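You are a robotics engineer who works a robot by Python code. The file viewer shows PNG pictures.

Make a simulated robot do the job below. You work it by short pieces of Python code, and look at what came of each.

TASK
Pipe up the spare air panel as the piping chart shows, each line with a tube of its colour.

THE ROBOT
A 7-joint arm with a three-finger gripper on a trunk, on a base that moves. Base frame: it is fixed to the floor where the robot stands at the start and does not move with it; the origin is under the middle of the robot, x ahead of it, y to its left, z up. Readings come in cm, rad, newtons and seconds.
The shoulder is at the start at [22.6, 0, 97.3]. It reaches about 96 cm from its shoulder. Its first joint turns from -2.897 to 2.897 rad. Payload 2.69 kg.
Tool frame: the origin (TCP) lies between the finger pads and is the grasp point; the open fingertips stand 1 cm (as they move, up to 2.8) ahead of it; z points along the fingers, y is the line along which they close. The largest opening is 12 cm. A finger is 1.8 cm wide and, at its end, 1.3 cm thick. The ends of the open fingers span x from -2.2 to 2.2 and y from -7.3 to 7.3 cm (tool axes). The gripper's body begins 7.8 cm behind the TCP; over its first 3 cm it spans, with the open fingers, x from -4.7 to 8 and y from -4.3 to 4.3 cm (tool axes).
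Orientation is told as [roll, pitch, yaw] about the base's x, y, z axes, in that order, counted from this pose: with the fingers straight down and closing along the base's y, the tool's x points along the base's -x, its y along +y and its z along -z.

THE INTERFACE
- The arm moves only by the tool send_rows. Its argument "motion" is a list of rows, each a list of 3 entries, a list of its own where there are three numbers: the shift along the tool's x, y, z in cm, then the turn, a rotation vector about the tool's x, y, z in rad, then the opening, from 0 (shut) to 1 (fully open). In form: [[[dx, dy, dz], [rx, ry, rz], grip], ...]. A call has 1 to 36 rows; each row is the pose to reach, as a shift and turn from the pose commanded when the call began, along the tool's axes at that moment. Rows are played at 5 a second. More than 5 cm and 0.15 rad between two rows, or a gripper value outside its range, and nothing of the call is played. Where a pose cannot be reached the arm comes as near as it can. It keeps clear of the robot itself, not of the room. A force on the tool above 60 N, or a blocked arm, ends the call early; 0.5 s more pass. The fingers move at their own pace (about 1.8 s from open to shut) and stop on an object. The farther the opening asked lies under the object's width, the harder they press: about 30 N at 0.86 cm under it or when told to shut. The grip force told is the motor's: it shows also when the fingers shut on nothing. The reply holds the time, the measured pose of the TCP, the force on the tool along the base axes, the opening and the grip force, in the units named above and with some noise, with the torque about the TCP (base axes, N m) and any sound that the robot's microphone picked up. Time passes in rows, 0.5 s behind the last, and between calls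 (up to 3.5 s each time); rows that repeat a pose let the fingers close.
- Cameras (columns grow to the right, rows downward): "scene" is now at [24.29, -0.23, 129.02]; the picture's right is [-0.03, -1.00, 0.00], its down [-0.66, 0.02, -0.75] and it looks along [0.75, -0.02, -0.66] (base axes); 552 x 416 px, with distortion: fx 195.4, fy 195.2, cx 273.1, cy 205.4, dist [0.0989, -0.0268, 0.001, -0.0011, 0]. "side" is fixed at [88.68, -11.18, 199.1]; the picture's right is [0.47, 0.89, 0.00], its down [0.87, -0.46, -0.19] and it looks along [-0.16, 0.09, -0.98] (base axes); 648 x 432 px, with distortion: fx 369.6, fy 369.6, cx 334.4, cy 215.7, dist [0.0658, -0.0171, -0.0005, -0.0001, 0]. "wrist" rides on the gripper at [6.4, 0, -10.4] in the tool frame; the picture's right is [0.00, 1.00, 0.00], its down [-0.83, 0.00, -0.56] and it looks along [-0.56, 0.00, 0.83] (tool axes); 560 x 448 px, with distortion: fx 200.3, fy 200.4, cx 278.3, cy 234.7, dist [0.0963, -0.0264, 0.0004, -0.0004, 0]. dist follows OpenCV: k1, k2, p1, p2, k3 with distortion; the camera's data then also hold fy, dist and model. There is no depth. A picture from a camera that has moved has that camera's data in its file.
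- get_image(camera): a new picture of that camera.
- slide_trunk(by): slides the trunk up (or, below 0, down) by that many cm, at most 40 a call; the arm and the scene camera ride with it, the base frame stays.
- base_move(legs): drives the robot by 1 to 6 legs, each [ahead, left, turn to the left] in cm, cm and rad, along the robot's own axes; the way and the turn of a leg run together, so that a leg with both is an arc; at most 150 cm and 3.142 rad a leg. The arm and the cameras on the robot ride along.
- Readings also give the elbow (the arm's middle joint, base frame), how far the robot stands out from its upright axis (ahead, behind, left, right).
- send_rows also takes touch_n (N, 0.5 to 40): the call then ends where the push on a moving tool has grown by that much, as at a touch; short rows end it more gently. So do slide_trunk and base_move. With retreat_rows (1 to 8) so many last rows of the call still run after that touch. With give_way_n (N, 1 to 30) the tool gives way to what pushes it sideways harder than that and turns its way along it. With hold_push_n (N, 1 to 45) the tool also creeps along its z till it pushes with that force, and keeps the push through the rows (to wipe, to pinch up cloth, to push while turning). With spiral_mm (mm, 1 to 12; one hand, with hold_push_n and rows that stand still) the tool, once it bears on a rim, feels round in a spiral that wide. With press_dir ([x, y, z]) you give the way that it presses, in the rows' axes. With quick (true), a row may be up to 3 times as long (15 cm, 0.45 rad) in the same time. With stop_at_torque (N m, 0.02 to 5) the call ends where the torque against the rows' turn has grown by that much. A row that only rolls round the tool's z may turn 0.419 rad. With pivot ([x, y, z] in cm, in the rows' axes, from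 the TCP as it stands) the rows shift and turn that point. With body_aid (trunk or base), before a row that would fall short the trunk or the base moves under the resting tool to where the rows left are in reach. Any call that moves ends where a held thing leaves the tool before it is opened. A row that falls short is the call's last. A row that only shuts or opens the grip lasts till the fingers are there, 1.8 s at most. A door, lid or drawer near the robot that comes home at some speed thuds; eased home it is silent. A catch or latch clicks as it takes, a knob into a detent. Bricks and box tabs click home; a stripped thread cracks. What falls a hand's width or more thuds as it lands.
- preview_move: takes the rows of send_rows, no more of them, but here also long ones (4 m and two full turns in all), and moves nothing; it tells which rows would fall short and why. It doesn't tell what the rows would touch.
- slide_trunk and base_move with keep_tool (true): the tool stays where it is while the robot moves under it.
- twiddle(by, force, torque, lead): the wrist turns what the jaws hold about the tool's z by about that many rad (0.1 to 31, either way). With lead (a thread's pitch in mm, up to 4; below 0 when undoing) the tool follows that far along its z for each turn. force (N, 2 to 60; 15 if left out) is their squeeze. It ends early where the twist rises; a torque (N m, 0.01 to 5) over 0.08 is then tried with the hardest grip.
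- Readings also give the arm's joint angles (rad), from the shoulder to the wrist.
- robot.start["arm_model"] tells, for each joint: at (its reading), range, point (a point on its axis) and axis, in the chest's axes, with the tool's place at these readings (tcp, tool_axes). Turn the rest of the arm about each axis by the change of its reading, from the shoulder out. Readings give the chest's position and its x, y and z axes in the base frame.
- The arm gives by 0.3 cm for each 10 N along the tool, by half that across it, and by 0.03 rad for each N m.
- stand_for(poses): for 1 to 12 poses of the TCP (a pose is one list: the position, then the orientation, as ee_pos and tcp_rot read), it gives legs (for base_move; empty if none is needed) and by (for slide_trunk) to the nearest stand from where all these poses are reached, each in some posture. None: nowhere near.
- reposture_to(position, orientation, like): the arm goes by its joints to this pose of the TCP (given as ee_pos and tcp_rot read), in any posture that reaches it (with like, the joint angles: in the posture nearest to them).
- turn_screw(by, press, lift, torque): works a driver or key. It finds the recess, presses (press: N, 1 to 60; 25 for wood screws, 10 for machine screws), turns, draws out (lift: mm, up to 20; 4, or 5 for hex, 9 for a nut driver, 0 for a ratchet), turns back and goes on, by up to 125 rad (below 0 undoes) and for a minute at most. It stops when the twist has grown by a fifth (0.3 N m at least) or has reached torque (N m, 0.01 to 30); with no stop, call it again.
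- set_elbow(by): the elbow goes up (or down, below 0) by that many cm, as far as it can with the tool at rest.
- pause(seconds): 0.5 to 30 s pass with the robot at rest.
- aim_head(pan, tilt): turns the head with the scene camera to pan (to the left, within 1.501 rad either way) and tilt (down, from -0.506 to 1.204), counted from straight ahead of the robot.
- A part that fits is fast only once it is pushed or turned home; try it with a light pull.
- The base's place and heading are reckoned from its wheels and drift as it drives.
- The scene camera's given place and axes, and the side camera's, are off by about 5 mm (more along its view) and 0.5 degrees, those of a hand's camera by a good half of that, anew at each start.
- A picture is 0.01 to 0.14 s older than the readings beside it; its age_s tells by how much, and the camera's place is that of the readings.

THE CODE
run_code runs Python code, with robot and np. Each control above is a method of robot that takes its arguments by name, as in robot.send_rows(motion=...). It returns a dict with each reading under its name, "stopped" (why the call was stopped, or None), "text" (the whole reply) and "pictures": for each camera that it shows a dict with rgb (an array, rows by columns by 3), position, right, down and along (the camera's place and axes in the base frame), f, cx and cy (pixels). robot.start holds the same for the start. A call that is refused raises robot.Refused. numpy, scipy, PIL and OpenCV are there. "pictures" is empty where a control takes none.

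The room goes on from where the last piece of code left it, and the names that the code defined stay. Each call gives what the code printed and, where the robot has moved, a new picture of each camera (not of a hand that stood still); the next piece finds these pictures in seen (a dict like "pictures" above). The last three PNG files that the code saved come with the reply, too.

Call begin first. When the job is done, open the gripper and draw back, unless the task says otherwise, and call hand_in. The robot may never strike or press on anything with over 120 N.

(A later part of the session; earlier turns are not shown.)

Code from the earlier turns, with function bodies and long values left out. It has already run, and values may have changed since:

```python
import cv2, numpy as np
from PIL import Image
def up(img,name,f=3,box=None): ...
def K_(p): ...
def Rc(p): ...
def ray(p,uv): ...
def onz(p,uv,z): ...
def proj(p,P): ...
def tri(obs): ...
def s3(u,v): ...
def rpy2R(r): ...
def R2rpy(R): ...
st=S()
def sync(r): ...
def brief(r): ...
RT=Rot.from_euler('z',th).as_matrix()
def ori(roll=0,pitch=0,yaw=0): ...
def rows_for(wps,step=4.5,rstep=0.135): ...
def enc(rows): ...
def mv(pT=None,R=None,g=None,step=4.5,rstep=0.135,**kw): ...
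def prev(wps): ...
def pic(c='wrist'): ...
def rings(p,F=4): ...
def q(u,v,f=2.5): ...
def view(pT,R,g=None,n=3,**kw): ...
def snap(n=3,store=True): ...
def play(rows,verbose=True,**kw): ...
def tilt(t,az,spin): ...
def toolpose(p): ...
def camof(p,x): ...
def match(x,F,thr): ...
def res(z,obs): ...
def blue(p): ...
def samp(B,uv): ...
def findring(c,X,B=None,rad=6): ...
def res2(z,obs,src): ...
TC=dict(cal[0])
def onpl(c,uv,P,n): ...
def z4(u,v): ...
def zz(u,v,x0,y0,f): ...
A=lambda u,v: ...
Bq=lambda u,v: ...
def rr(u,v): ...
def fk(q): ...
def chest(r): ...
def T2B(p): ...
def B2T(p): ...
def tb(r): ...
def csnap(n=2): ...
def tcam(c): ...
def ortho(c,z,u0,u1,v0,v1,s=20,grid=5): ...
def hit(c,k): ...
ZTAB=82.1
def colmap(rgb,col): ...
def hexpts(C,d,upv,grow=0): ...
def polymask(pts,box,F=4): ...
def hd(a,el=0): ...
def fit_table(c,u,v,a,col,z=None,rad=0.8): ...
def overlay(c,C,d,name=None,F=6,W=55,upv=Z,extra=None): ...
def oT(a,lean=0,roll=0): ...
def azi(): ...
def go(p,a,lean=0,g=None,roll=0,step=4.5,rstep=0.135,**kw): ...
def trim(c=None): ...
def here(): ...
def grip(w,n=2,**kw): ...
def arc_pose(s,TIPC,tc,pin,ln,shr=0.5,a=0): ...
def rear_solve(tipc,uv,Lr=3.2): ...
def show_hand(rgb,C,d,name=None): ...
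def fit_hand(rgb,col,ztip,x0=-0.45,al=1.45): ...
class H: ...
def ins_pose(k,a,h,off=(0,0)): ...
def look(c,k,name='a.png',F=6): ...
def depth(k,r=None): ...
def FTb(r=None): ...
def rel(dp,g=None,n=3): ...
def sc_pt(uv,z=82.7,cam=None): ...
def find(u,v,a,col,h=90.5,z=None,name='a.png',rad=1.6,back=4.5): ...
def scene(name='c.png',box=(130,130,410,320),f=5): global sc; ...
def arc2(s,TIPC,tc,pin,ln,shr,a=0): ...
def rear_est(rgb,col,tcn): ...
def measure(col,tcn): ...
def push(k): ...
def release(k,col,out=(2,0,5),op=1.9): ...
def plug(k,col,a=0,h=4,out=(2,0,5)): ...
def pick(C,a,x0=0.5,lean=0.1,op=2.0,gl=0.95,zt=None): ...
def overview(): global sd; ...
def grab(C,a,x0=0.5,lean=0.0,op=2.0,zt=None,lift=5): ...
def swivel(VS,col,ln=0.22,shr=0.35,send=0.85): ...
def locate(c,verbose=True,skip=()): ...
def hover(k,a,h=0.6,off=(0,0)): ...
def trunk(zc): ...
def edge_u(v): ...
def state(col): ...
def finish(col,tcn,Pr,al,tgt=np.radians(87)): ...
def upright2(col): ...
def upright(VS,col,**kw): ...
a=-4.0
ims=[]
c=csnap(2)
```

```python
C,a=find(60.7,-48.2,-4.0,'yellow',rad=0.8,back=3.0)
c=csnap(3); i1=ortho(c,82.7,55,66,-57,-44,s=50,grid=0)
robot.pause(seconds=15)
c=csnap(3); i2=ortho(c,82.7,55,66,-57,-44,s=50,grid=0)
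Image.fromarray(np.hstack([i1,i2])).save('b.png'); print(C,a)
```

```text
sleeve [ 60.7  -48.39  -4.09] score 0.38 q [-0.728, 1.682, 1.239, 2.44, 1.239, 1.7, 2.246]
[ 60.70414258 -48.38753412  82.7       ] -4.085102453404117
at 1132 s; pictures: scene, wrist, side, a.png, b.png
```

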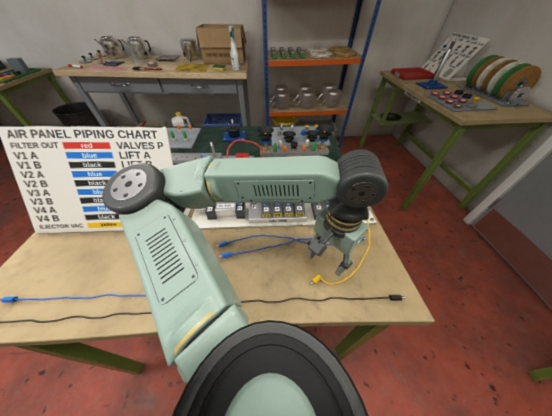

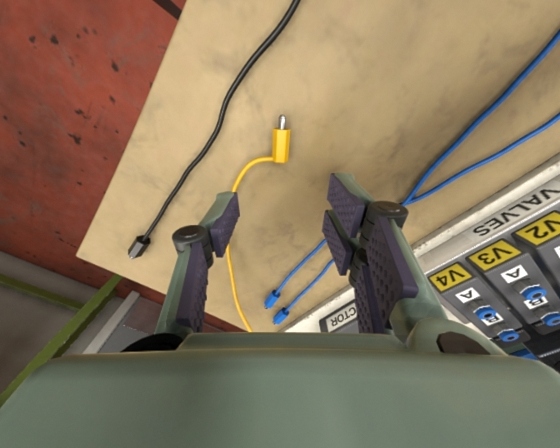

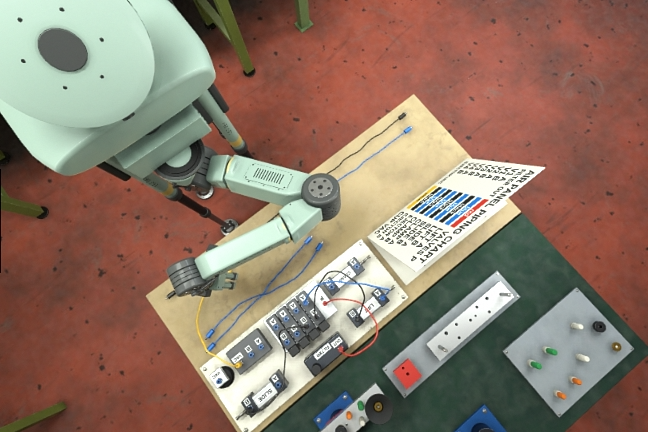

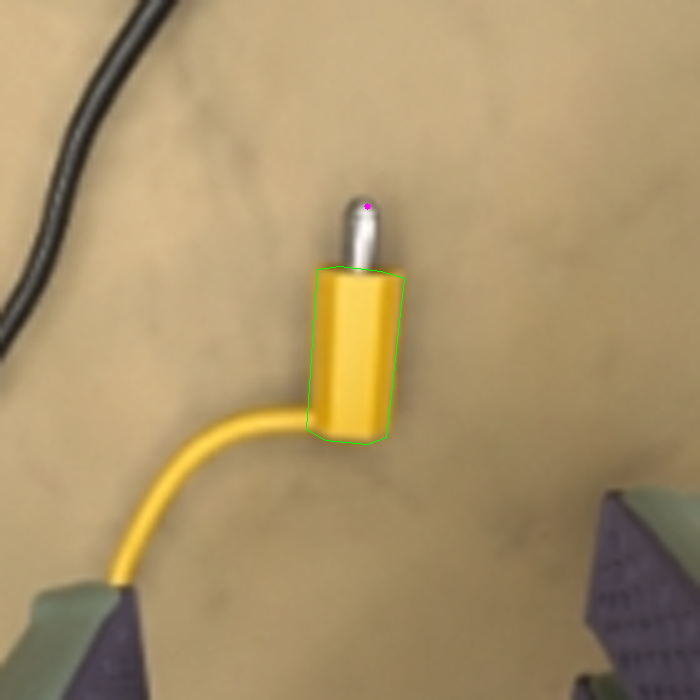

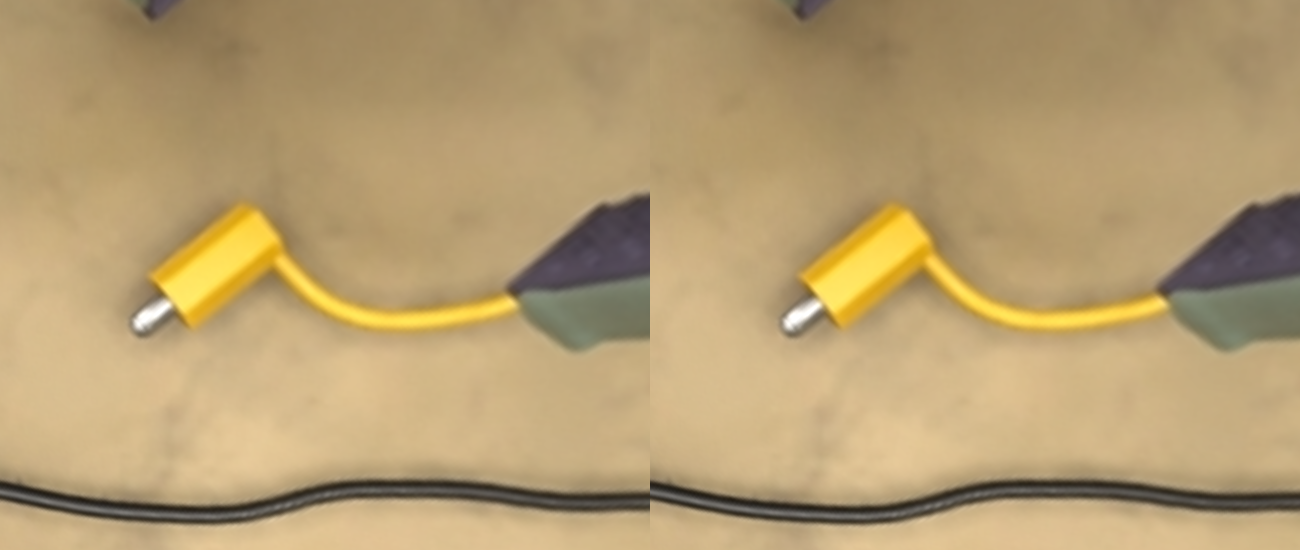

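```python
ok=grab(C,-4.04,x0=-0.5,lift=1.5); print(ok)
ims=[pic()['rgb'][140:340,190:350]]
mv(here()+2.0*hd(-4.04),step=0.6,verbose=False); ims.append(pic()['rgb'][140:340,190:350])
go(here(),-4.4,rstep=0.06); ims.append(pic()['rgb'][140:340,190:350])
up(np.hstack(ims),'a.png',3); scene('c.png',(270,220,400,310),8)
print(st.r['text'])
```

```text
>> ['out of reach, approached as far as the arm can: row 14 (row 14: joint 4 at its end (1 is at the shoulder); short by 0.4 cm and 0.0 rad)']
table touch 0.21
in hand [-0.21 -0.2   2.42] open 1.42 gf 29.6
open 1.42
True
!! stop/short None 1.89 0.012 time: 1142.4
ee_pos: [67.95, -35.95, 86.65]
tcp_rot: [-0.006, 0.008, -0.712]
ft_force: [-0.2, 0.0, -0.5]
torque: [-0.06, 0.01, 0.0]
opening: 1.42
grasp_force: 29.8
joint angles: [-0.829, 1.613, 1.319, 2.562, 1.323, 1.672, 2.285]
elbow: [64.6, -0.44, 105.53]
out of reach, approached as far as the arm
t 1144.2 pos [ 60.54 -47.98  86.61] rpy [-0.003  0.006 -1.262] F [-0.5  1.4 -0.4] op 1.42 gf 29.7 elb [ 64. -12. 105.] 
time: 1144.2
ee_pos: [68.06, -36.29, 86.61]
tcp_rot: [-0.003, 0.006, -1.082]
ft_force: [-0.7, 1.3, -0.4]
torque: [0.01, -0.01, 0.0]
opening: 1.42
grasp_force: 29.7
joint angles: [-0.813, 1.578, 1.306, 2.562, 1.339, 1.712, 2.641]
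elbow: [65.0, -0.54, 104.63]
joints allow a turn about the tool's z of: [0.349, -5.76]
trunk travel left (down, up): [-60.6, 0.7]
robot x, y, heading: [20.69, -33.53, 0.186]
stands out: [56.7, 30.6, 30.7, 30.6]
chest position: [32.75, -30.8, 103.05]
chest axes: [[0.9833, 0.1821, 0.0], [-0.1821, 0.9833, 0.0], [0.0, 0.0, 1.0]]
head pan, tilt: [-0.031, 0.799]
at 1144 s; pictures: scene, wrist, side, b.png, a.png, c.png
```

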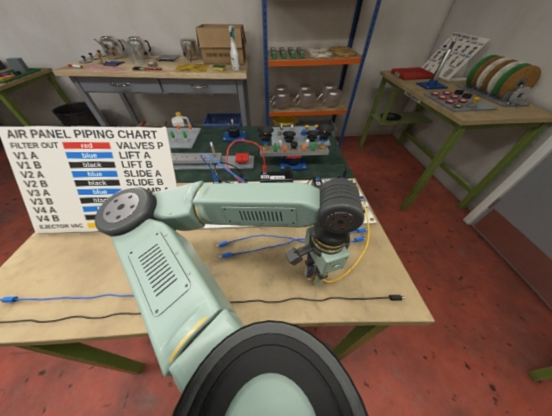

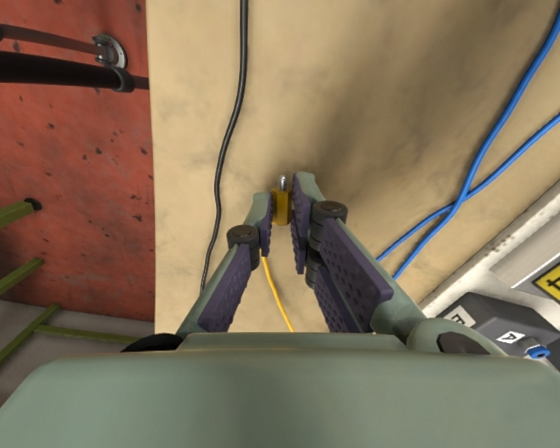

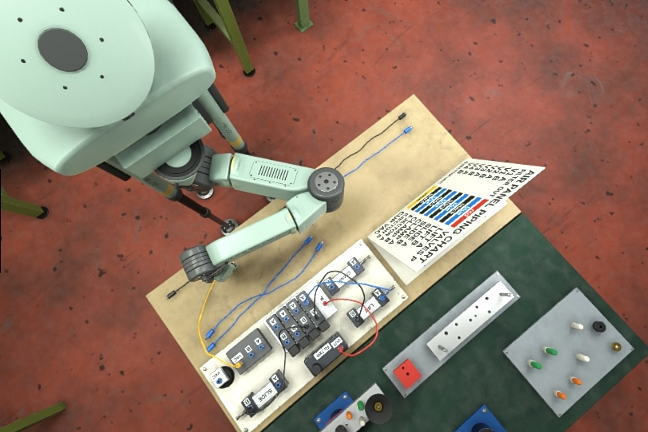

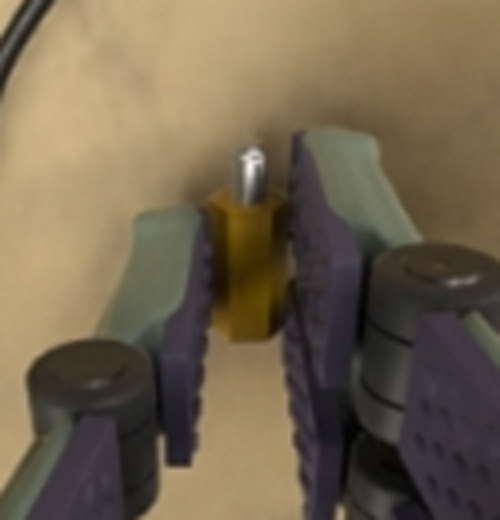

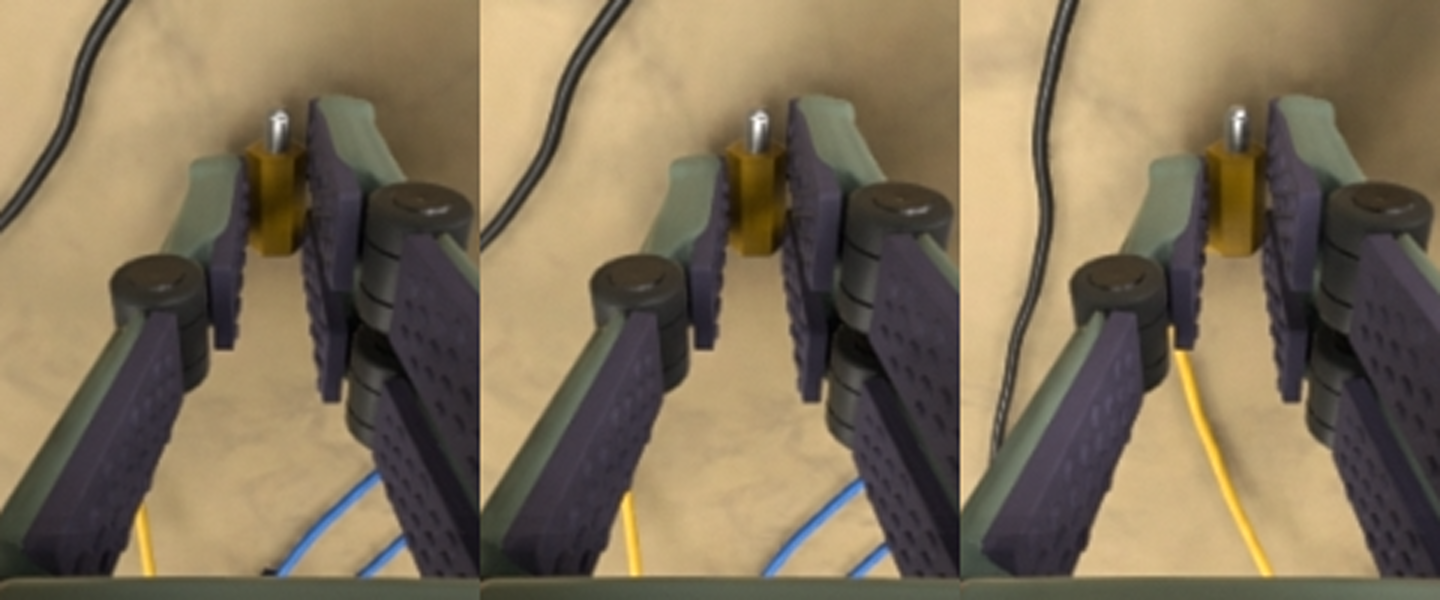

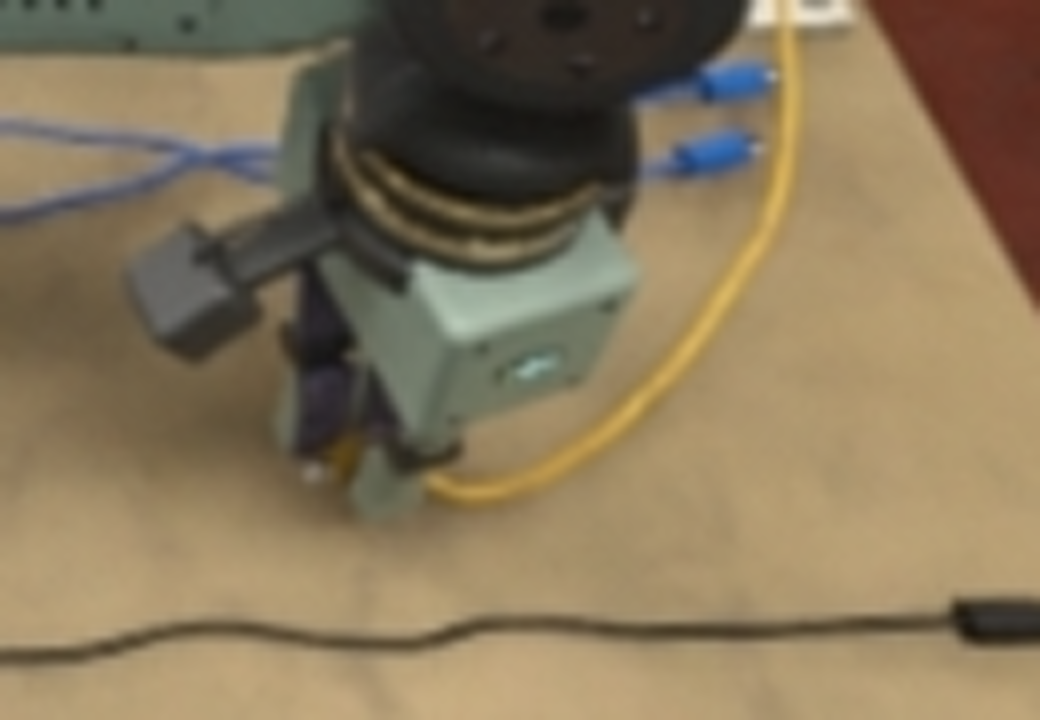

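```python
go([62.0,-50.0,86.0],-4.72,step=1.0,rstep=0.06); print(st.r['joint angles'])
r=mv(here()+[0,0,-1.4],step=0.2,touch_n=3); grip(2.2,3,verbose=False); mv(here()+[0,0,4],step=1.0,verbose=False)
mv(here()+[2,-2,2],verbose=False)
c=csnap(2); ortho(c,82.7,55,72,-60,-42,s=40,grid=2).save('b.png')
```

```text
t 1145.7 pos [ 61.93 -50.13  85.94] rpy [-0.003 -0.003 -1.579] F [0.2 0.1 0.6] op 1.42 gf 29.6 elb [ 66. -15. 103.] 
[-0.73, 1.552, 1.339, 2.498, 1.393, 1.723, 2.944]
t 1147.5 pos [ 61.88 -50.09  85.05] rpy [-0.002 -0.003 -1.579] F [-0.2 -1.   0.4] op 1.4 gf 29.1 elb [ 66. -15. 103.] STOP stopped in row 6: the force on the tool changed by as much a
at 1151 s; pictures: scene, wrist, side, b.png
```

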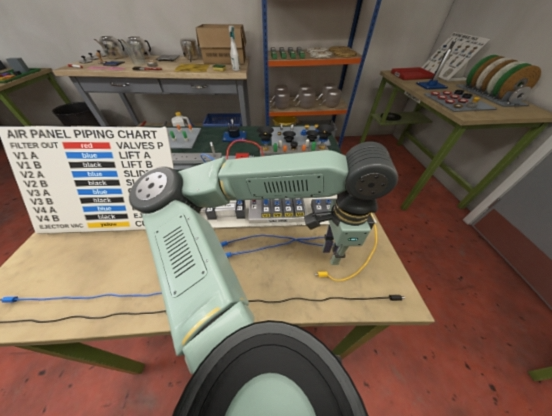

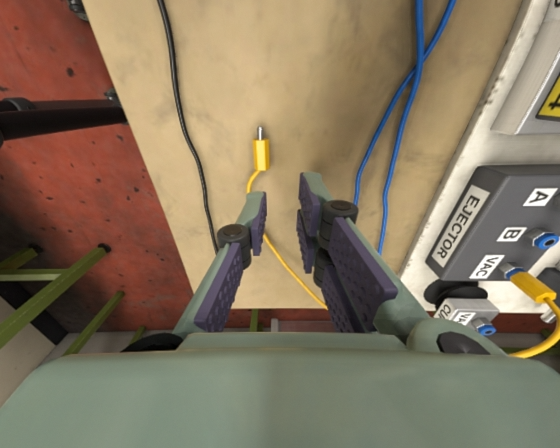

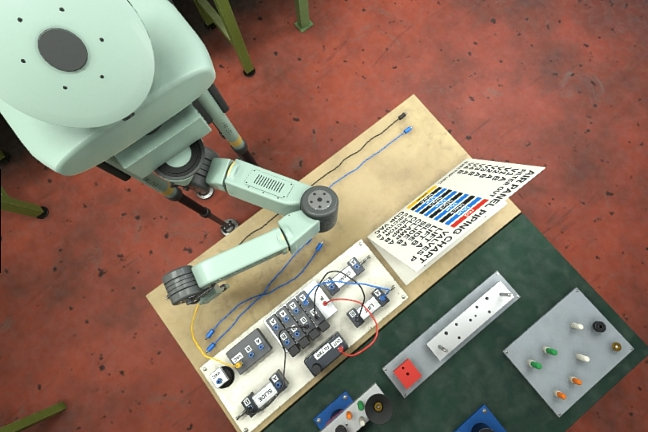

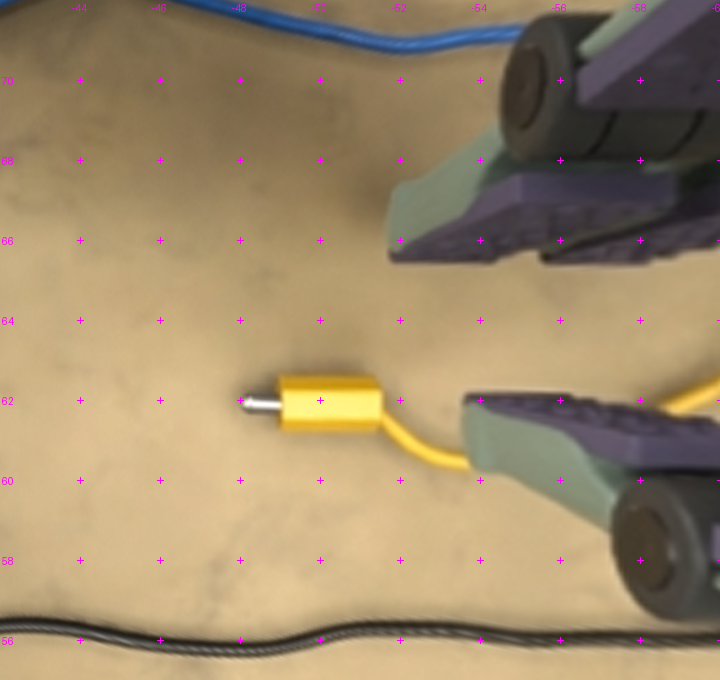

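```python
mv([63,-49,93],verbose=False)
go([62.5,-50,93],1.25); print(st.r['joint angles'])
C,a=find(61.9,-50.3,1.25,'yellow',rad=0.8,back=2.5)
print(st.r['text'])
print(robot.preview_move(motion=enc(rows_for([(T2B([61.9,-50.7,85]),RT@oT(1.4),0.2)])))['text'])
```

```text
t 1162.8 pos [ 62.53 -50.15  93.02] rpy [-0.002  0.004 -1.894] F [-0.1  0.4 -0.2] op 2.18 gf 0.1 elb [ 61. -14. 119.] 
[-0.848, 2.0, 1.25, 2.417, 1.051, 1.454, -2.852]
sleeve [ 61.91 -50.19   1.57] score 0.64 q [-0.717, 1.944, 1.314, 2.443, 1.136, 1.447, -2.991]
time: 1163.6
ee_pos: [69.29, -40.78, 90.47]
tcp_rot: [-0.004, 0.006, -1.713]
ft_force: [0.4, 0.2, 0.1]
torque: [0.0, 0.01, -0.02]
opening: 6.02
grasp_force: 0.3
joint angles: [-0.717, 1.944, 1.314, 2.443, 1.136, 1.447, -2.991]
elbow: [66.25, -5.28, 117.11]
joints allow a turn about the tool's z of: [6.109, 0.0]
trunk travel left (down, up): [-60.9, 0.4]
robot x, y, heading: [20.69, -33.53, 0.186]
stands out: [57.2, 30.6, 30.6, 30.6]
chest position: [32.9, -30.83, 103.24]
chest axes: [[0.9833, 0.1821, -0.0002], [-0.1821, 0.9833, 0.0002], [0.0002, -0.0001, 1.0]]
head pan, tilt: [-0.031, 0.799]
every row is in reach
at 1165 s; pictures: scene, wrist, side, a.png
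```

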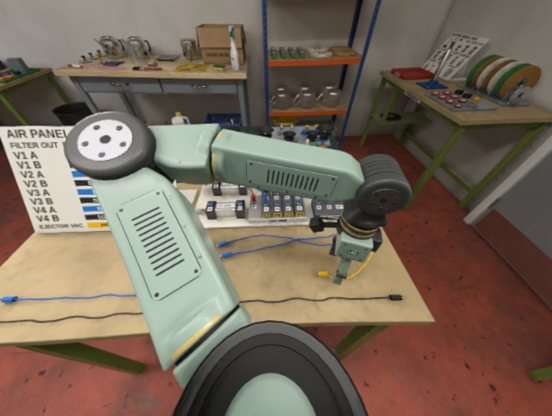

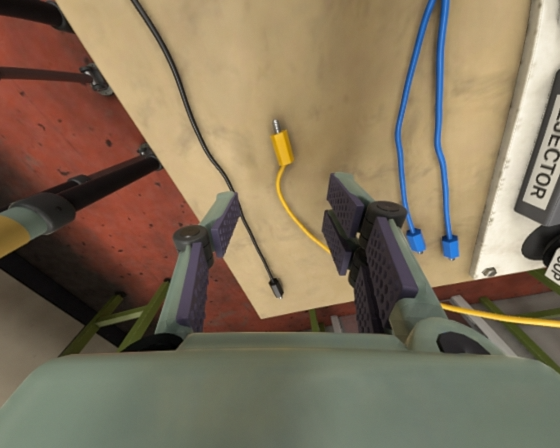

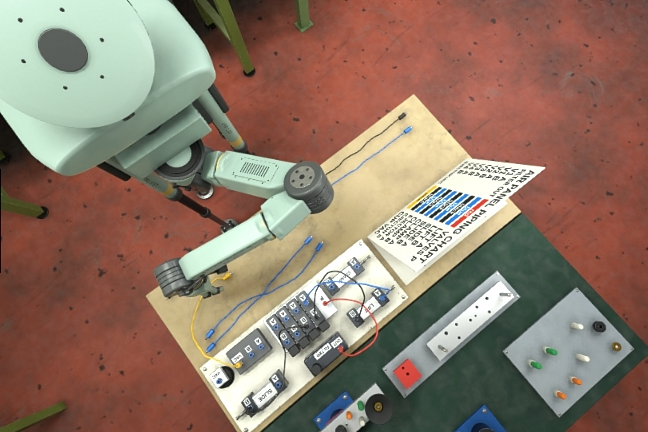

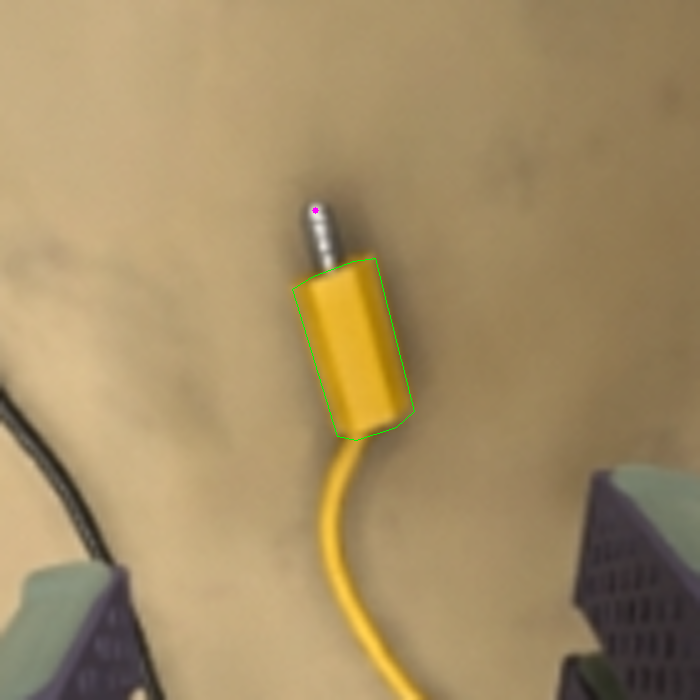

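```python
ok=grab(C,1.4,x0=0.45,op=2.3,lift=2.5); print(ok)
ims=[pic()['rgb'][140:340,200:370]]
if ok:
    go([63.5,-49,88],0.7,step=1.5,rstep=0.1); ims.append(pic()['rgb'][140:340,200:370])
    go([68,-48.75,89],0.0,step=1.5,rstep=0.1); ims.append(pic()['rgb'][140:340,200:370])
up(np.hstack(ims),'a.png',3); scene('c.png',(270,200,400,310),8)
```

```text
table touch 0.0
in hand [ 0.27 -0.23  2.28] open 1.39 gf 30.1
open 1.39
True
t 1177.9 pos [ 63.63 -49.01  87.92] rpy [-2.000e-03  0.000e+00 -2.442e+00] F [ 0.3 -1.1 -0.6] op 1.39 gf 29.9 elb [ 62. -13. 115.] 
t 1179.8 pos [ 68.15 -48.94  88.96] rpy [ 2.000e-03 -1.000e-03 -3.137e+00] F [-0.6 -1.1  0.2] op 1.39 gf 29.4 elb [ 64. -13. 111.]
at 1180 s; pictures: scene, wrist, side, b.png, a.png, c.png
```

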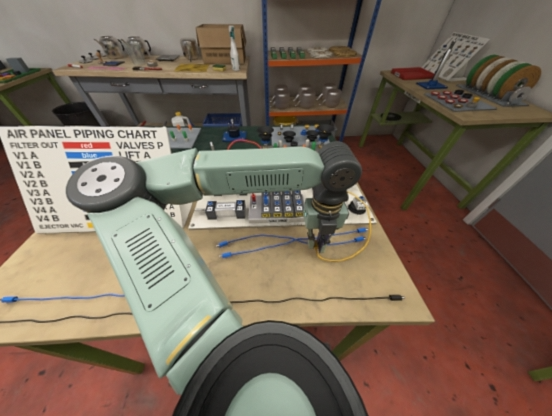

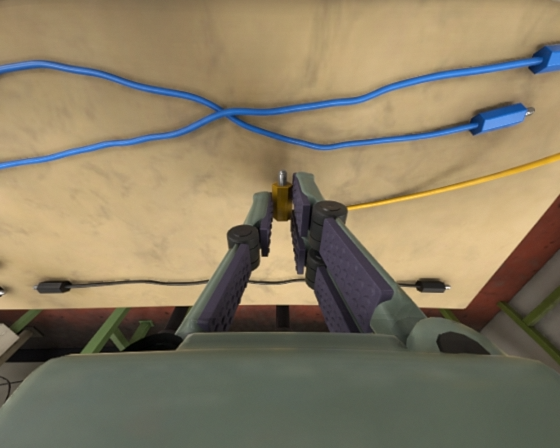

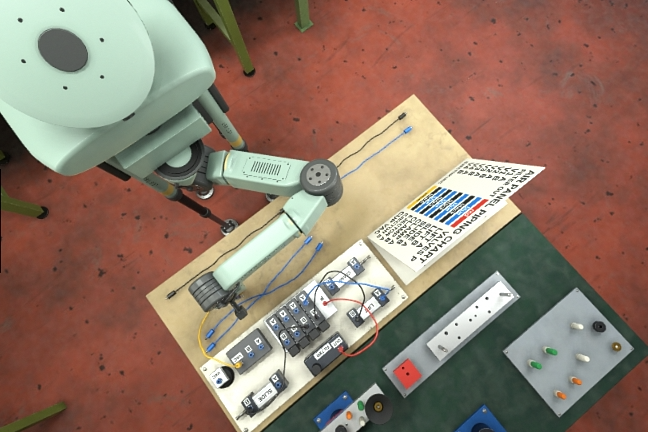

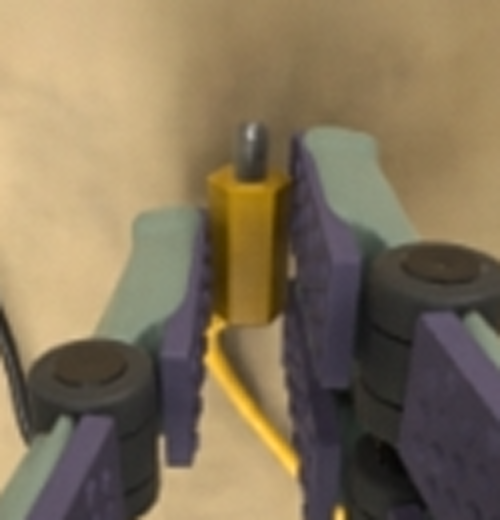

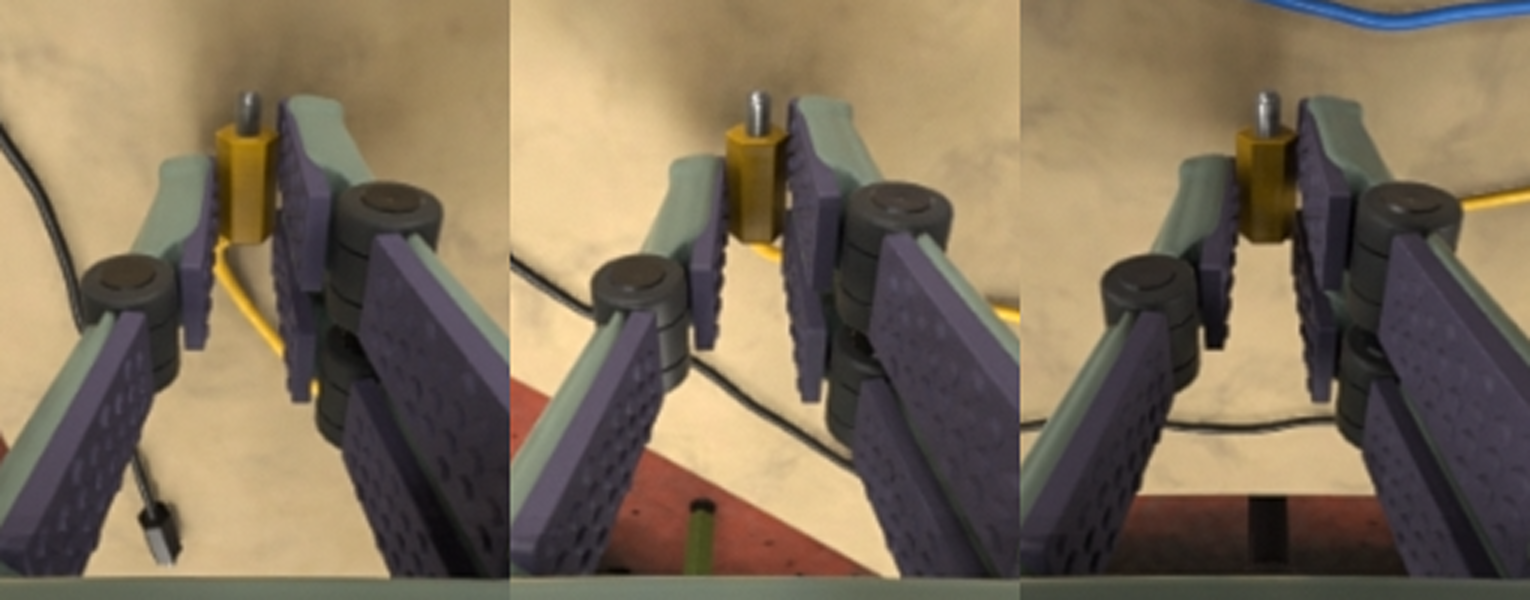

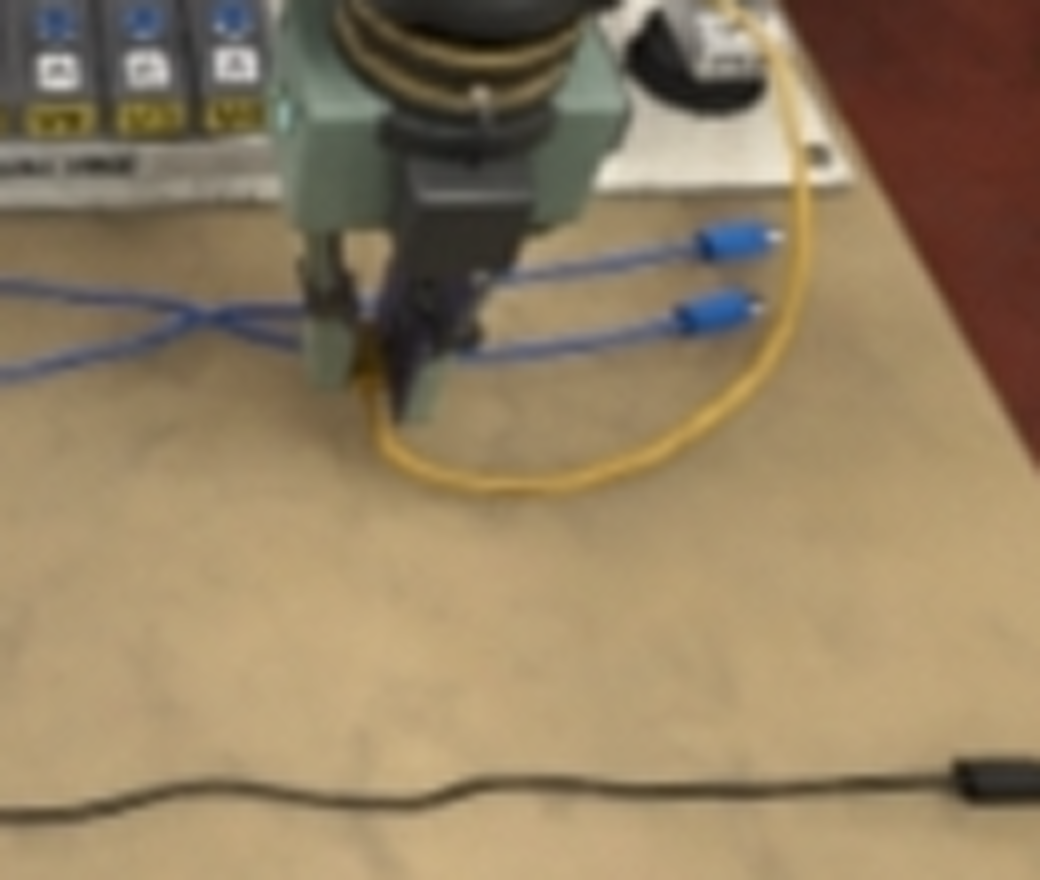

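```python
go([73,-48.75,89],0,step=2,verbose=False)
c=csnap(2); up(c['rgb'],'c.png',3,(130,60,430,300))
ok=upright(-48.75,'yellow'); print(ok)
```

```text
floor -0.04 wall -0.19 gf 7.9  F [-8.   0.1  1.5] 1.24!! stop/short None 1.05 0.046 time: 1195.5
ee_pos: [84.2, -34.16, 85.74]
tcp_rot: [-0.002, -0.119, -2.98]
ft_force: [-22.0, -2.6, -7.8]
torque: [-0.08, 0.76, -0.15]
opening: 1.24
grasp_force: 8.1
joint angles: [-0.717, 1.712, 1.501, 1.995, 1.299, 1.613, -1.265]
elbow: [67.77, -3.26, 108.59]
joints allow a turn about the tool's z
 F [-22.1   1.4  -7.8] 1.24 F [-8.6 -3.6 -1.3] 1.24
tip [-0.3  -0.04  4.49] rear [-1.09 -0.    1.39] al 76 g 4.0 F [-6.3 -4.5  2.2] 1.24
!!! odd pose
False
at 1201 s; pictures: scene, wrist, side, c.png, b.png
```

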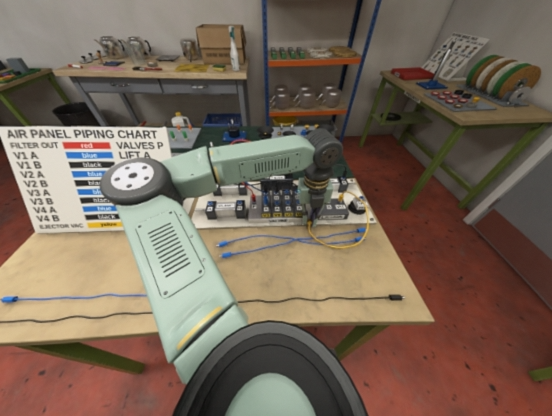

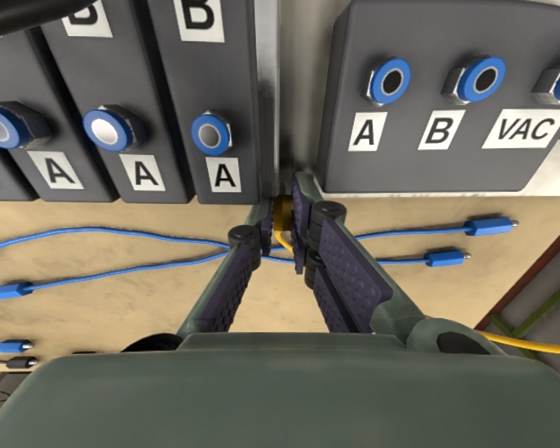

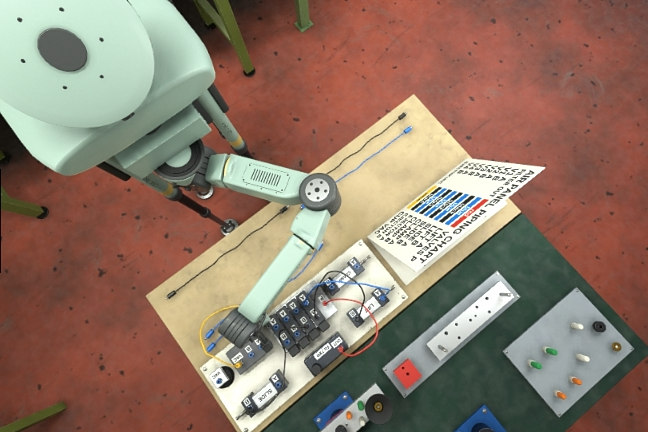

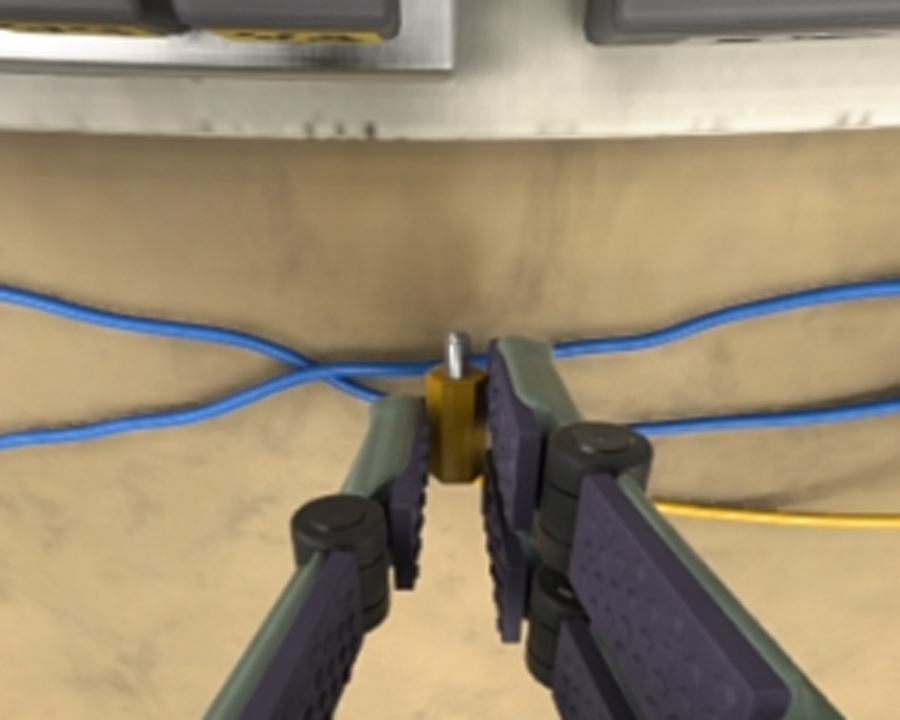

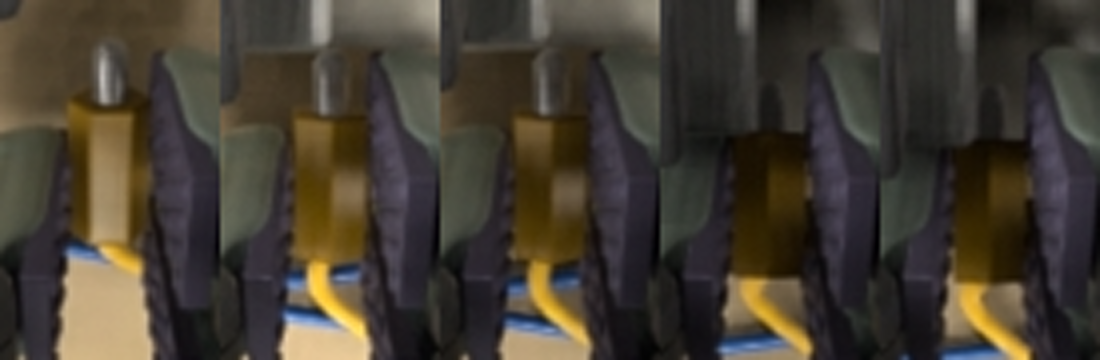

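```python
print(here(),B2T(st.r['ee_pos']),FTb())
c=csnap(2); up(c['rgb'],'c.png',8,(230,140,340,270))
trim(c); mv(here()+[-0.4,-0.1,0.1],step=0.2); grip(0,3,verbose=False)
mv(here()+[-1.0,0,1.0],step=0.3,touch_n=5); mv(here()+[-2,0,1.5],step=0.8,touch_n=5)
c=csnap(2); up(c['rgb'],'a.png',8,(230,140,340,270)); scene('b.png',(290,190,360,250),12)
```

```text
[ 78.06938414 -48.81970227  85.96052053] [ 78.72338724 -49.06067738  86.78      ] [-6.31532155 -4.54276498  2.2       ]
t 1202.9 pos [ 78.53 -49.04  86.67] rpy [ 0.007  0.006 -3.132] F [-0.3 -1.5 -1.2] op 1.24 gf 8.2 elb [ 66. -15. 110.] 
t 1205.6 pos [ 77.49 -49.04  87.86] rpy [ 0.007  0.008 -3.132] F [ 0.  -0.9 -0.2] op 1.24 gf 29.5 elb [ 65. -15. 110.] 
t 1207.1 pos [ 75.48 -49.04  89.24] rpy [ 0.007  0.008 -3.132] F [ 0.3 -0.6  0.3] op 1.24 gf 29.5 elb [ 65. -14. 111.] 
at 1208 s; pictures: scene, wrist, side, c.png, a.png, b.png
```

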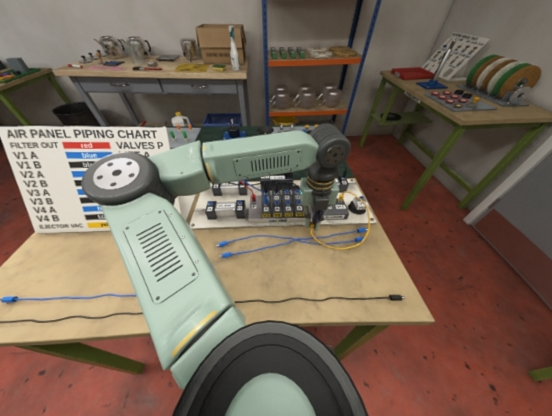

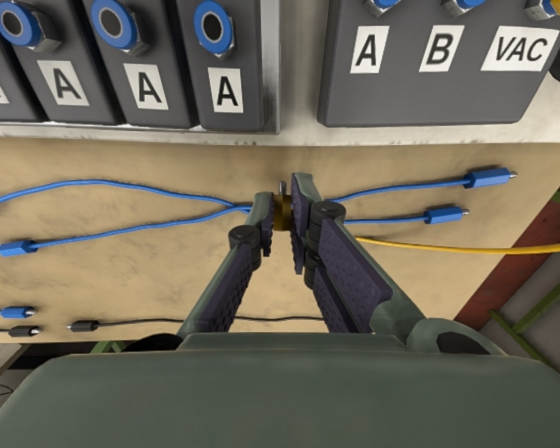

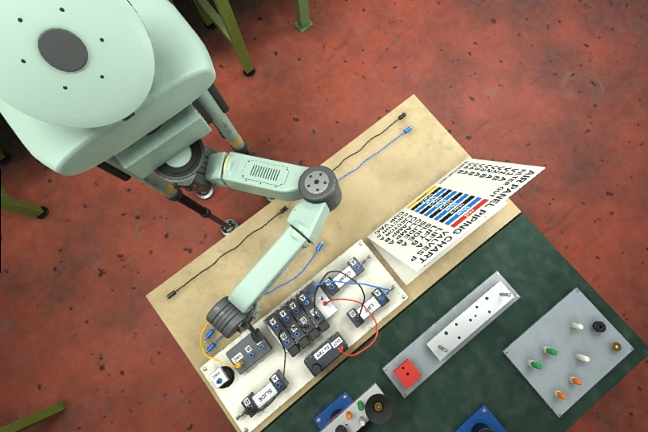

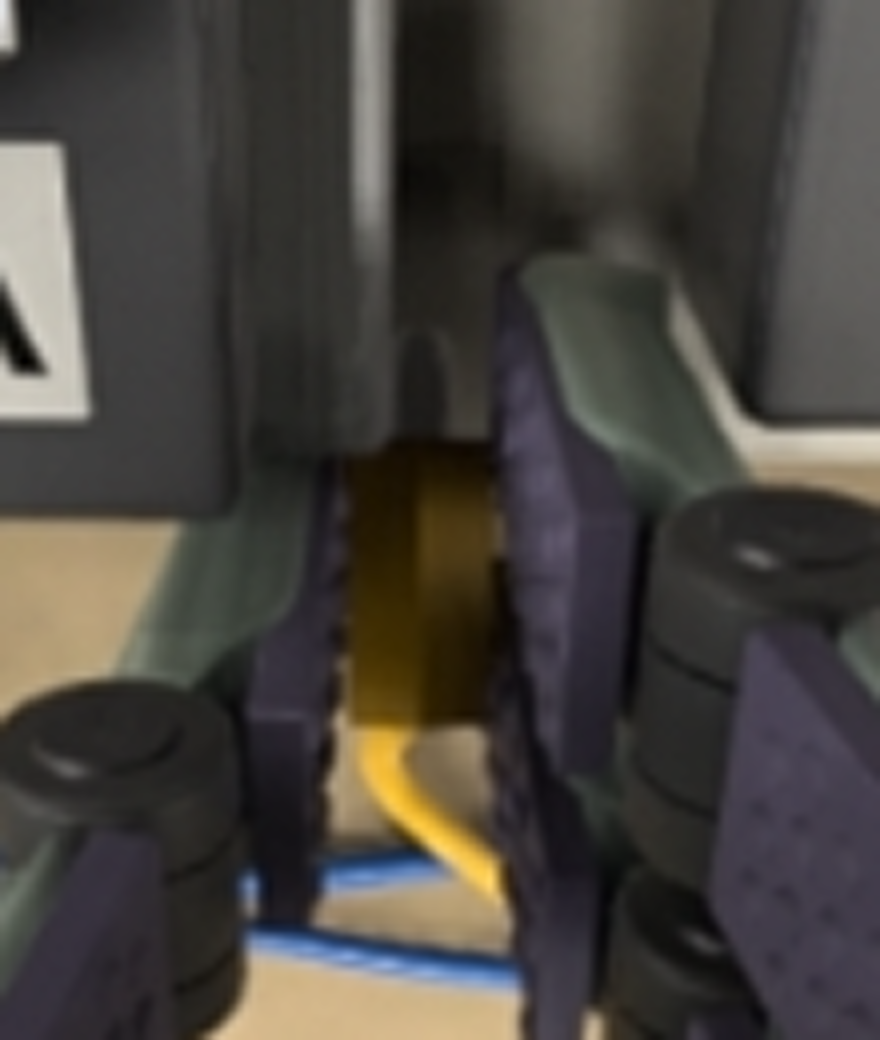

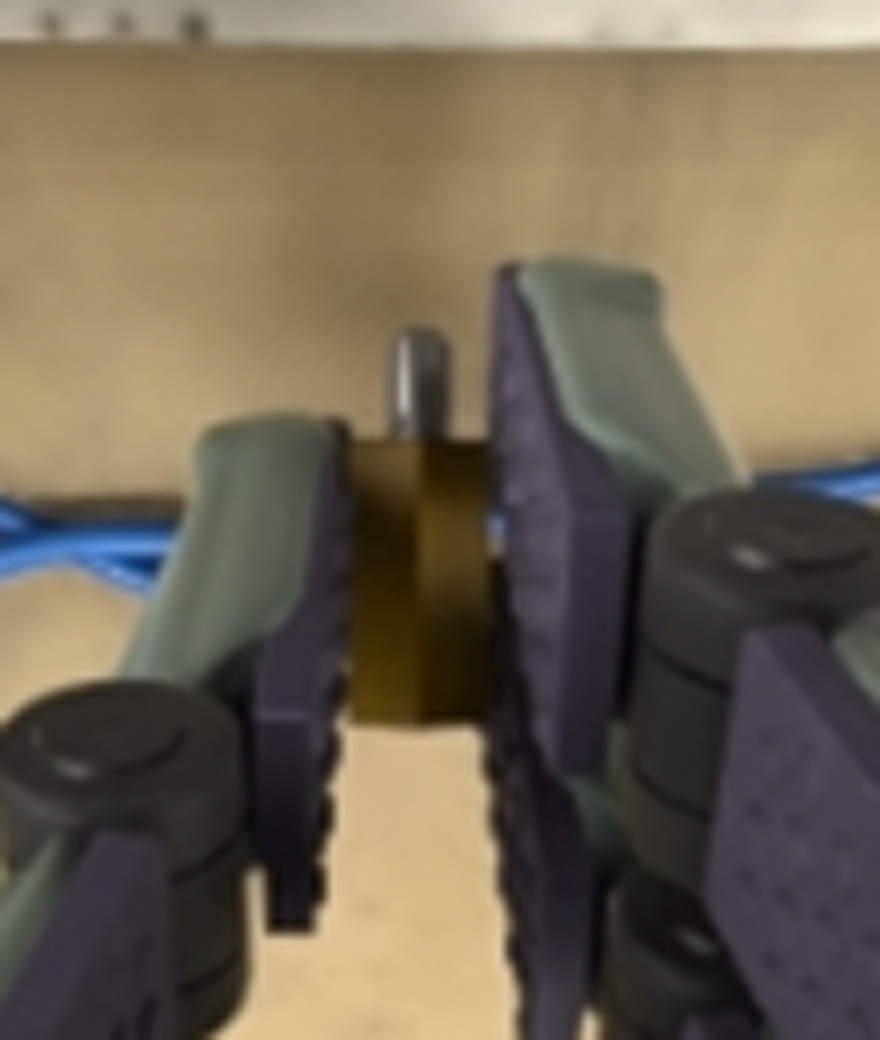

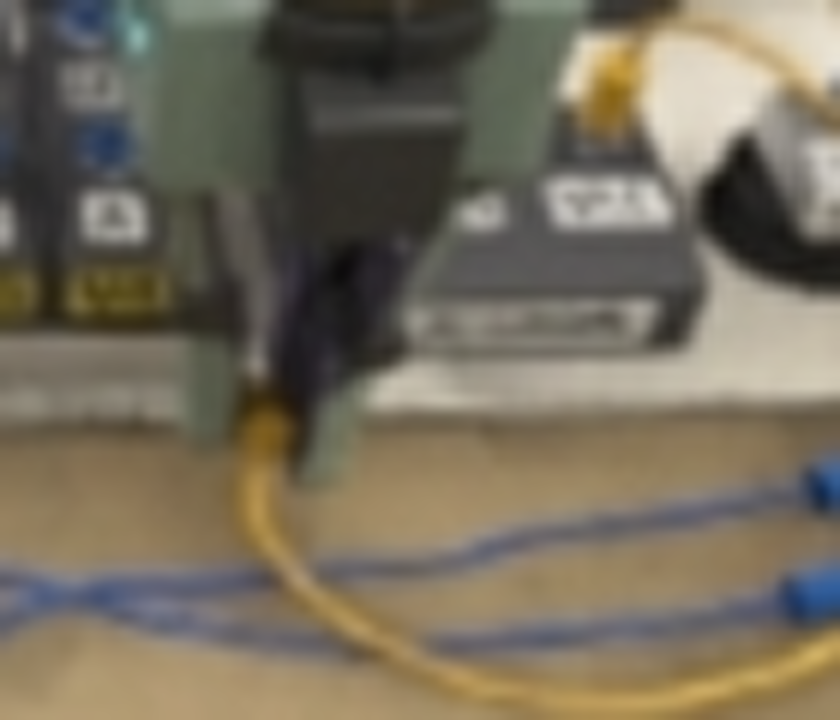

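```python
go([75.6,-48.9,86.6],0,step=1,verbose=False); robot.pause(seconds=0.6); trim(csnap(1))
r=mv(here()+[0,0,-1.8],step=0.1,touch_n=3)
c=csnap(3); ztip=c['t'][2]-ZTAB; print('ztip',ztip)
mv(here()+[0,0,2],step=1.0,verbose=False); c=csnap(2)
# tip centre on its pixel ray
d_=ray(TC,np.array([282.4,184.2])); s_=(ztip-0.22-TC['position'][2])/d_[2]; tp=TC['position']+s_*d_; print('tip',tp)
xh,(Ch,dh),s_=fit_hand(c['rgb'],'yellow',ztip,tp[0],0.5); print(xh,Ch,dh,s_)
show_hand(c['rgb'],Ch,dh,'a.png')
```

```text
t 1213.6 pos [ 75.83 -48.66  85.07] rpy [-3.00e-03  5.00e-03 -3.14e+00] F [-0.3  0.6  0.2] op 1.24 gf 30.0 elb [ 65. -14. 110.] STOP stopped in row 14: the force on the tool changed by as much 
ztip 3.0603984083100926
tip [1.30599283 0.01522131 2.84039841]
[1.3807874  0.51749443] [-0.35733545  0.          1.85099001] [0.86906142 0.         0.4947042 ] [2.  3.5]
at 1217 s; pictures: scene, wrist, side, a.png
```

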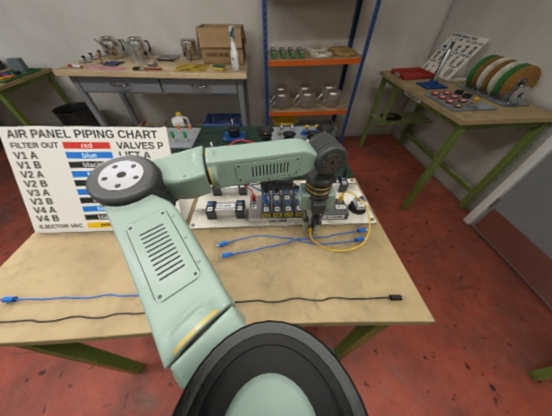

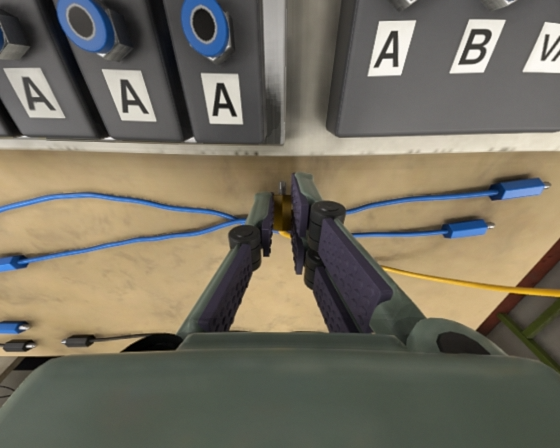

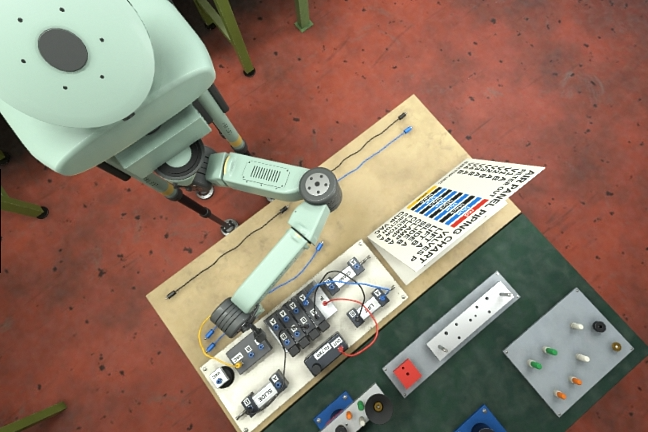

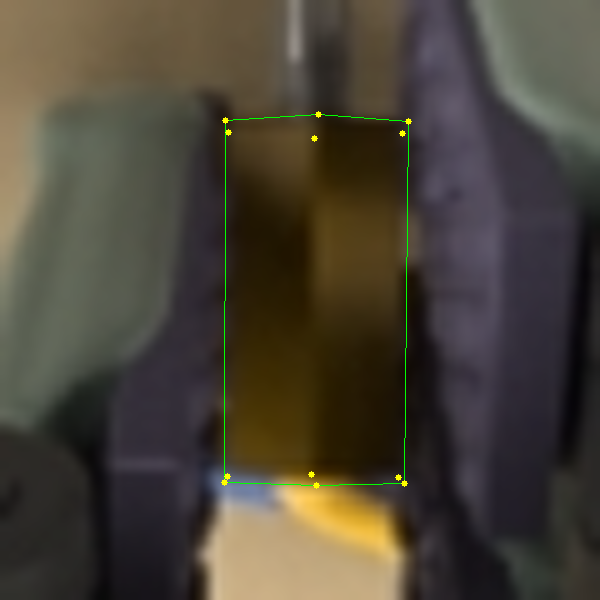

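```python
mv(here()+[0,0,2],verbose=False)
go([66.5,-48.5,87.5],0.3,step=1.5,verbose=False)
r=mv(here()+[0,0,-1.8],step=0.6,touch_n=4,verbose=False); r=mv(here()+[0,0,-0.9],step=0.15,touch_n=2.5)
grip(2.0,3,verbose=False); mv(here()+[0,0,4],step=1.0,verbose=False)
C,a=find(66.2,-48.6,0.3,'yellow',rad=1.2,back=2.5)
```

```text
t 1222.2 pos [ 66.55 -48.54  85.17] rpy [ 1.000e-03  1.000e-03 -2.841e+00] F [1.5 0.3 1.6] op 1.24 gf 29.7 elb [ 63. -13. 112.] STOP stopped in row 6: the force on the tool changed by as much a
sleeve [ 65.82 -48.46   0.21] score 0.41 q [-0.836, 1.873, 1.3, 2.428, 1.173, 1.513, -1.922]
at 1227 s; pictures: scene, wrist, side, a.png
```

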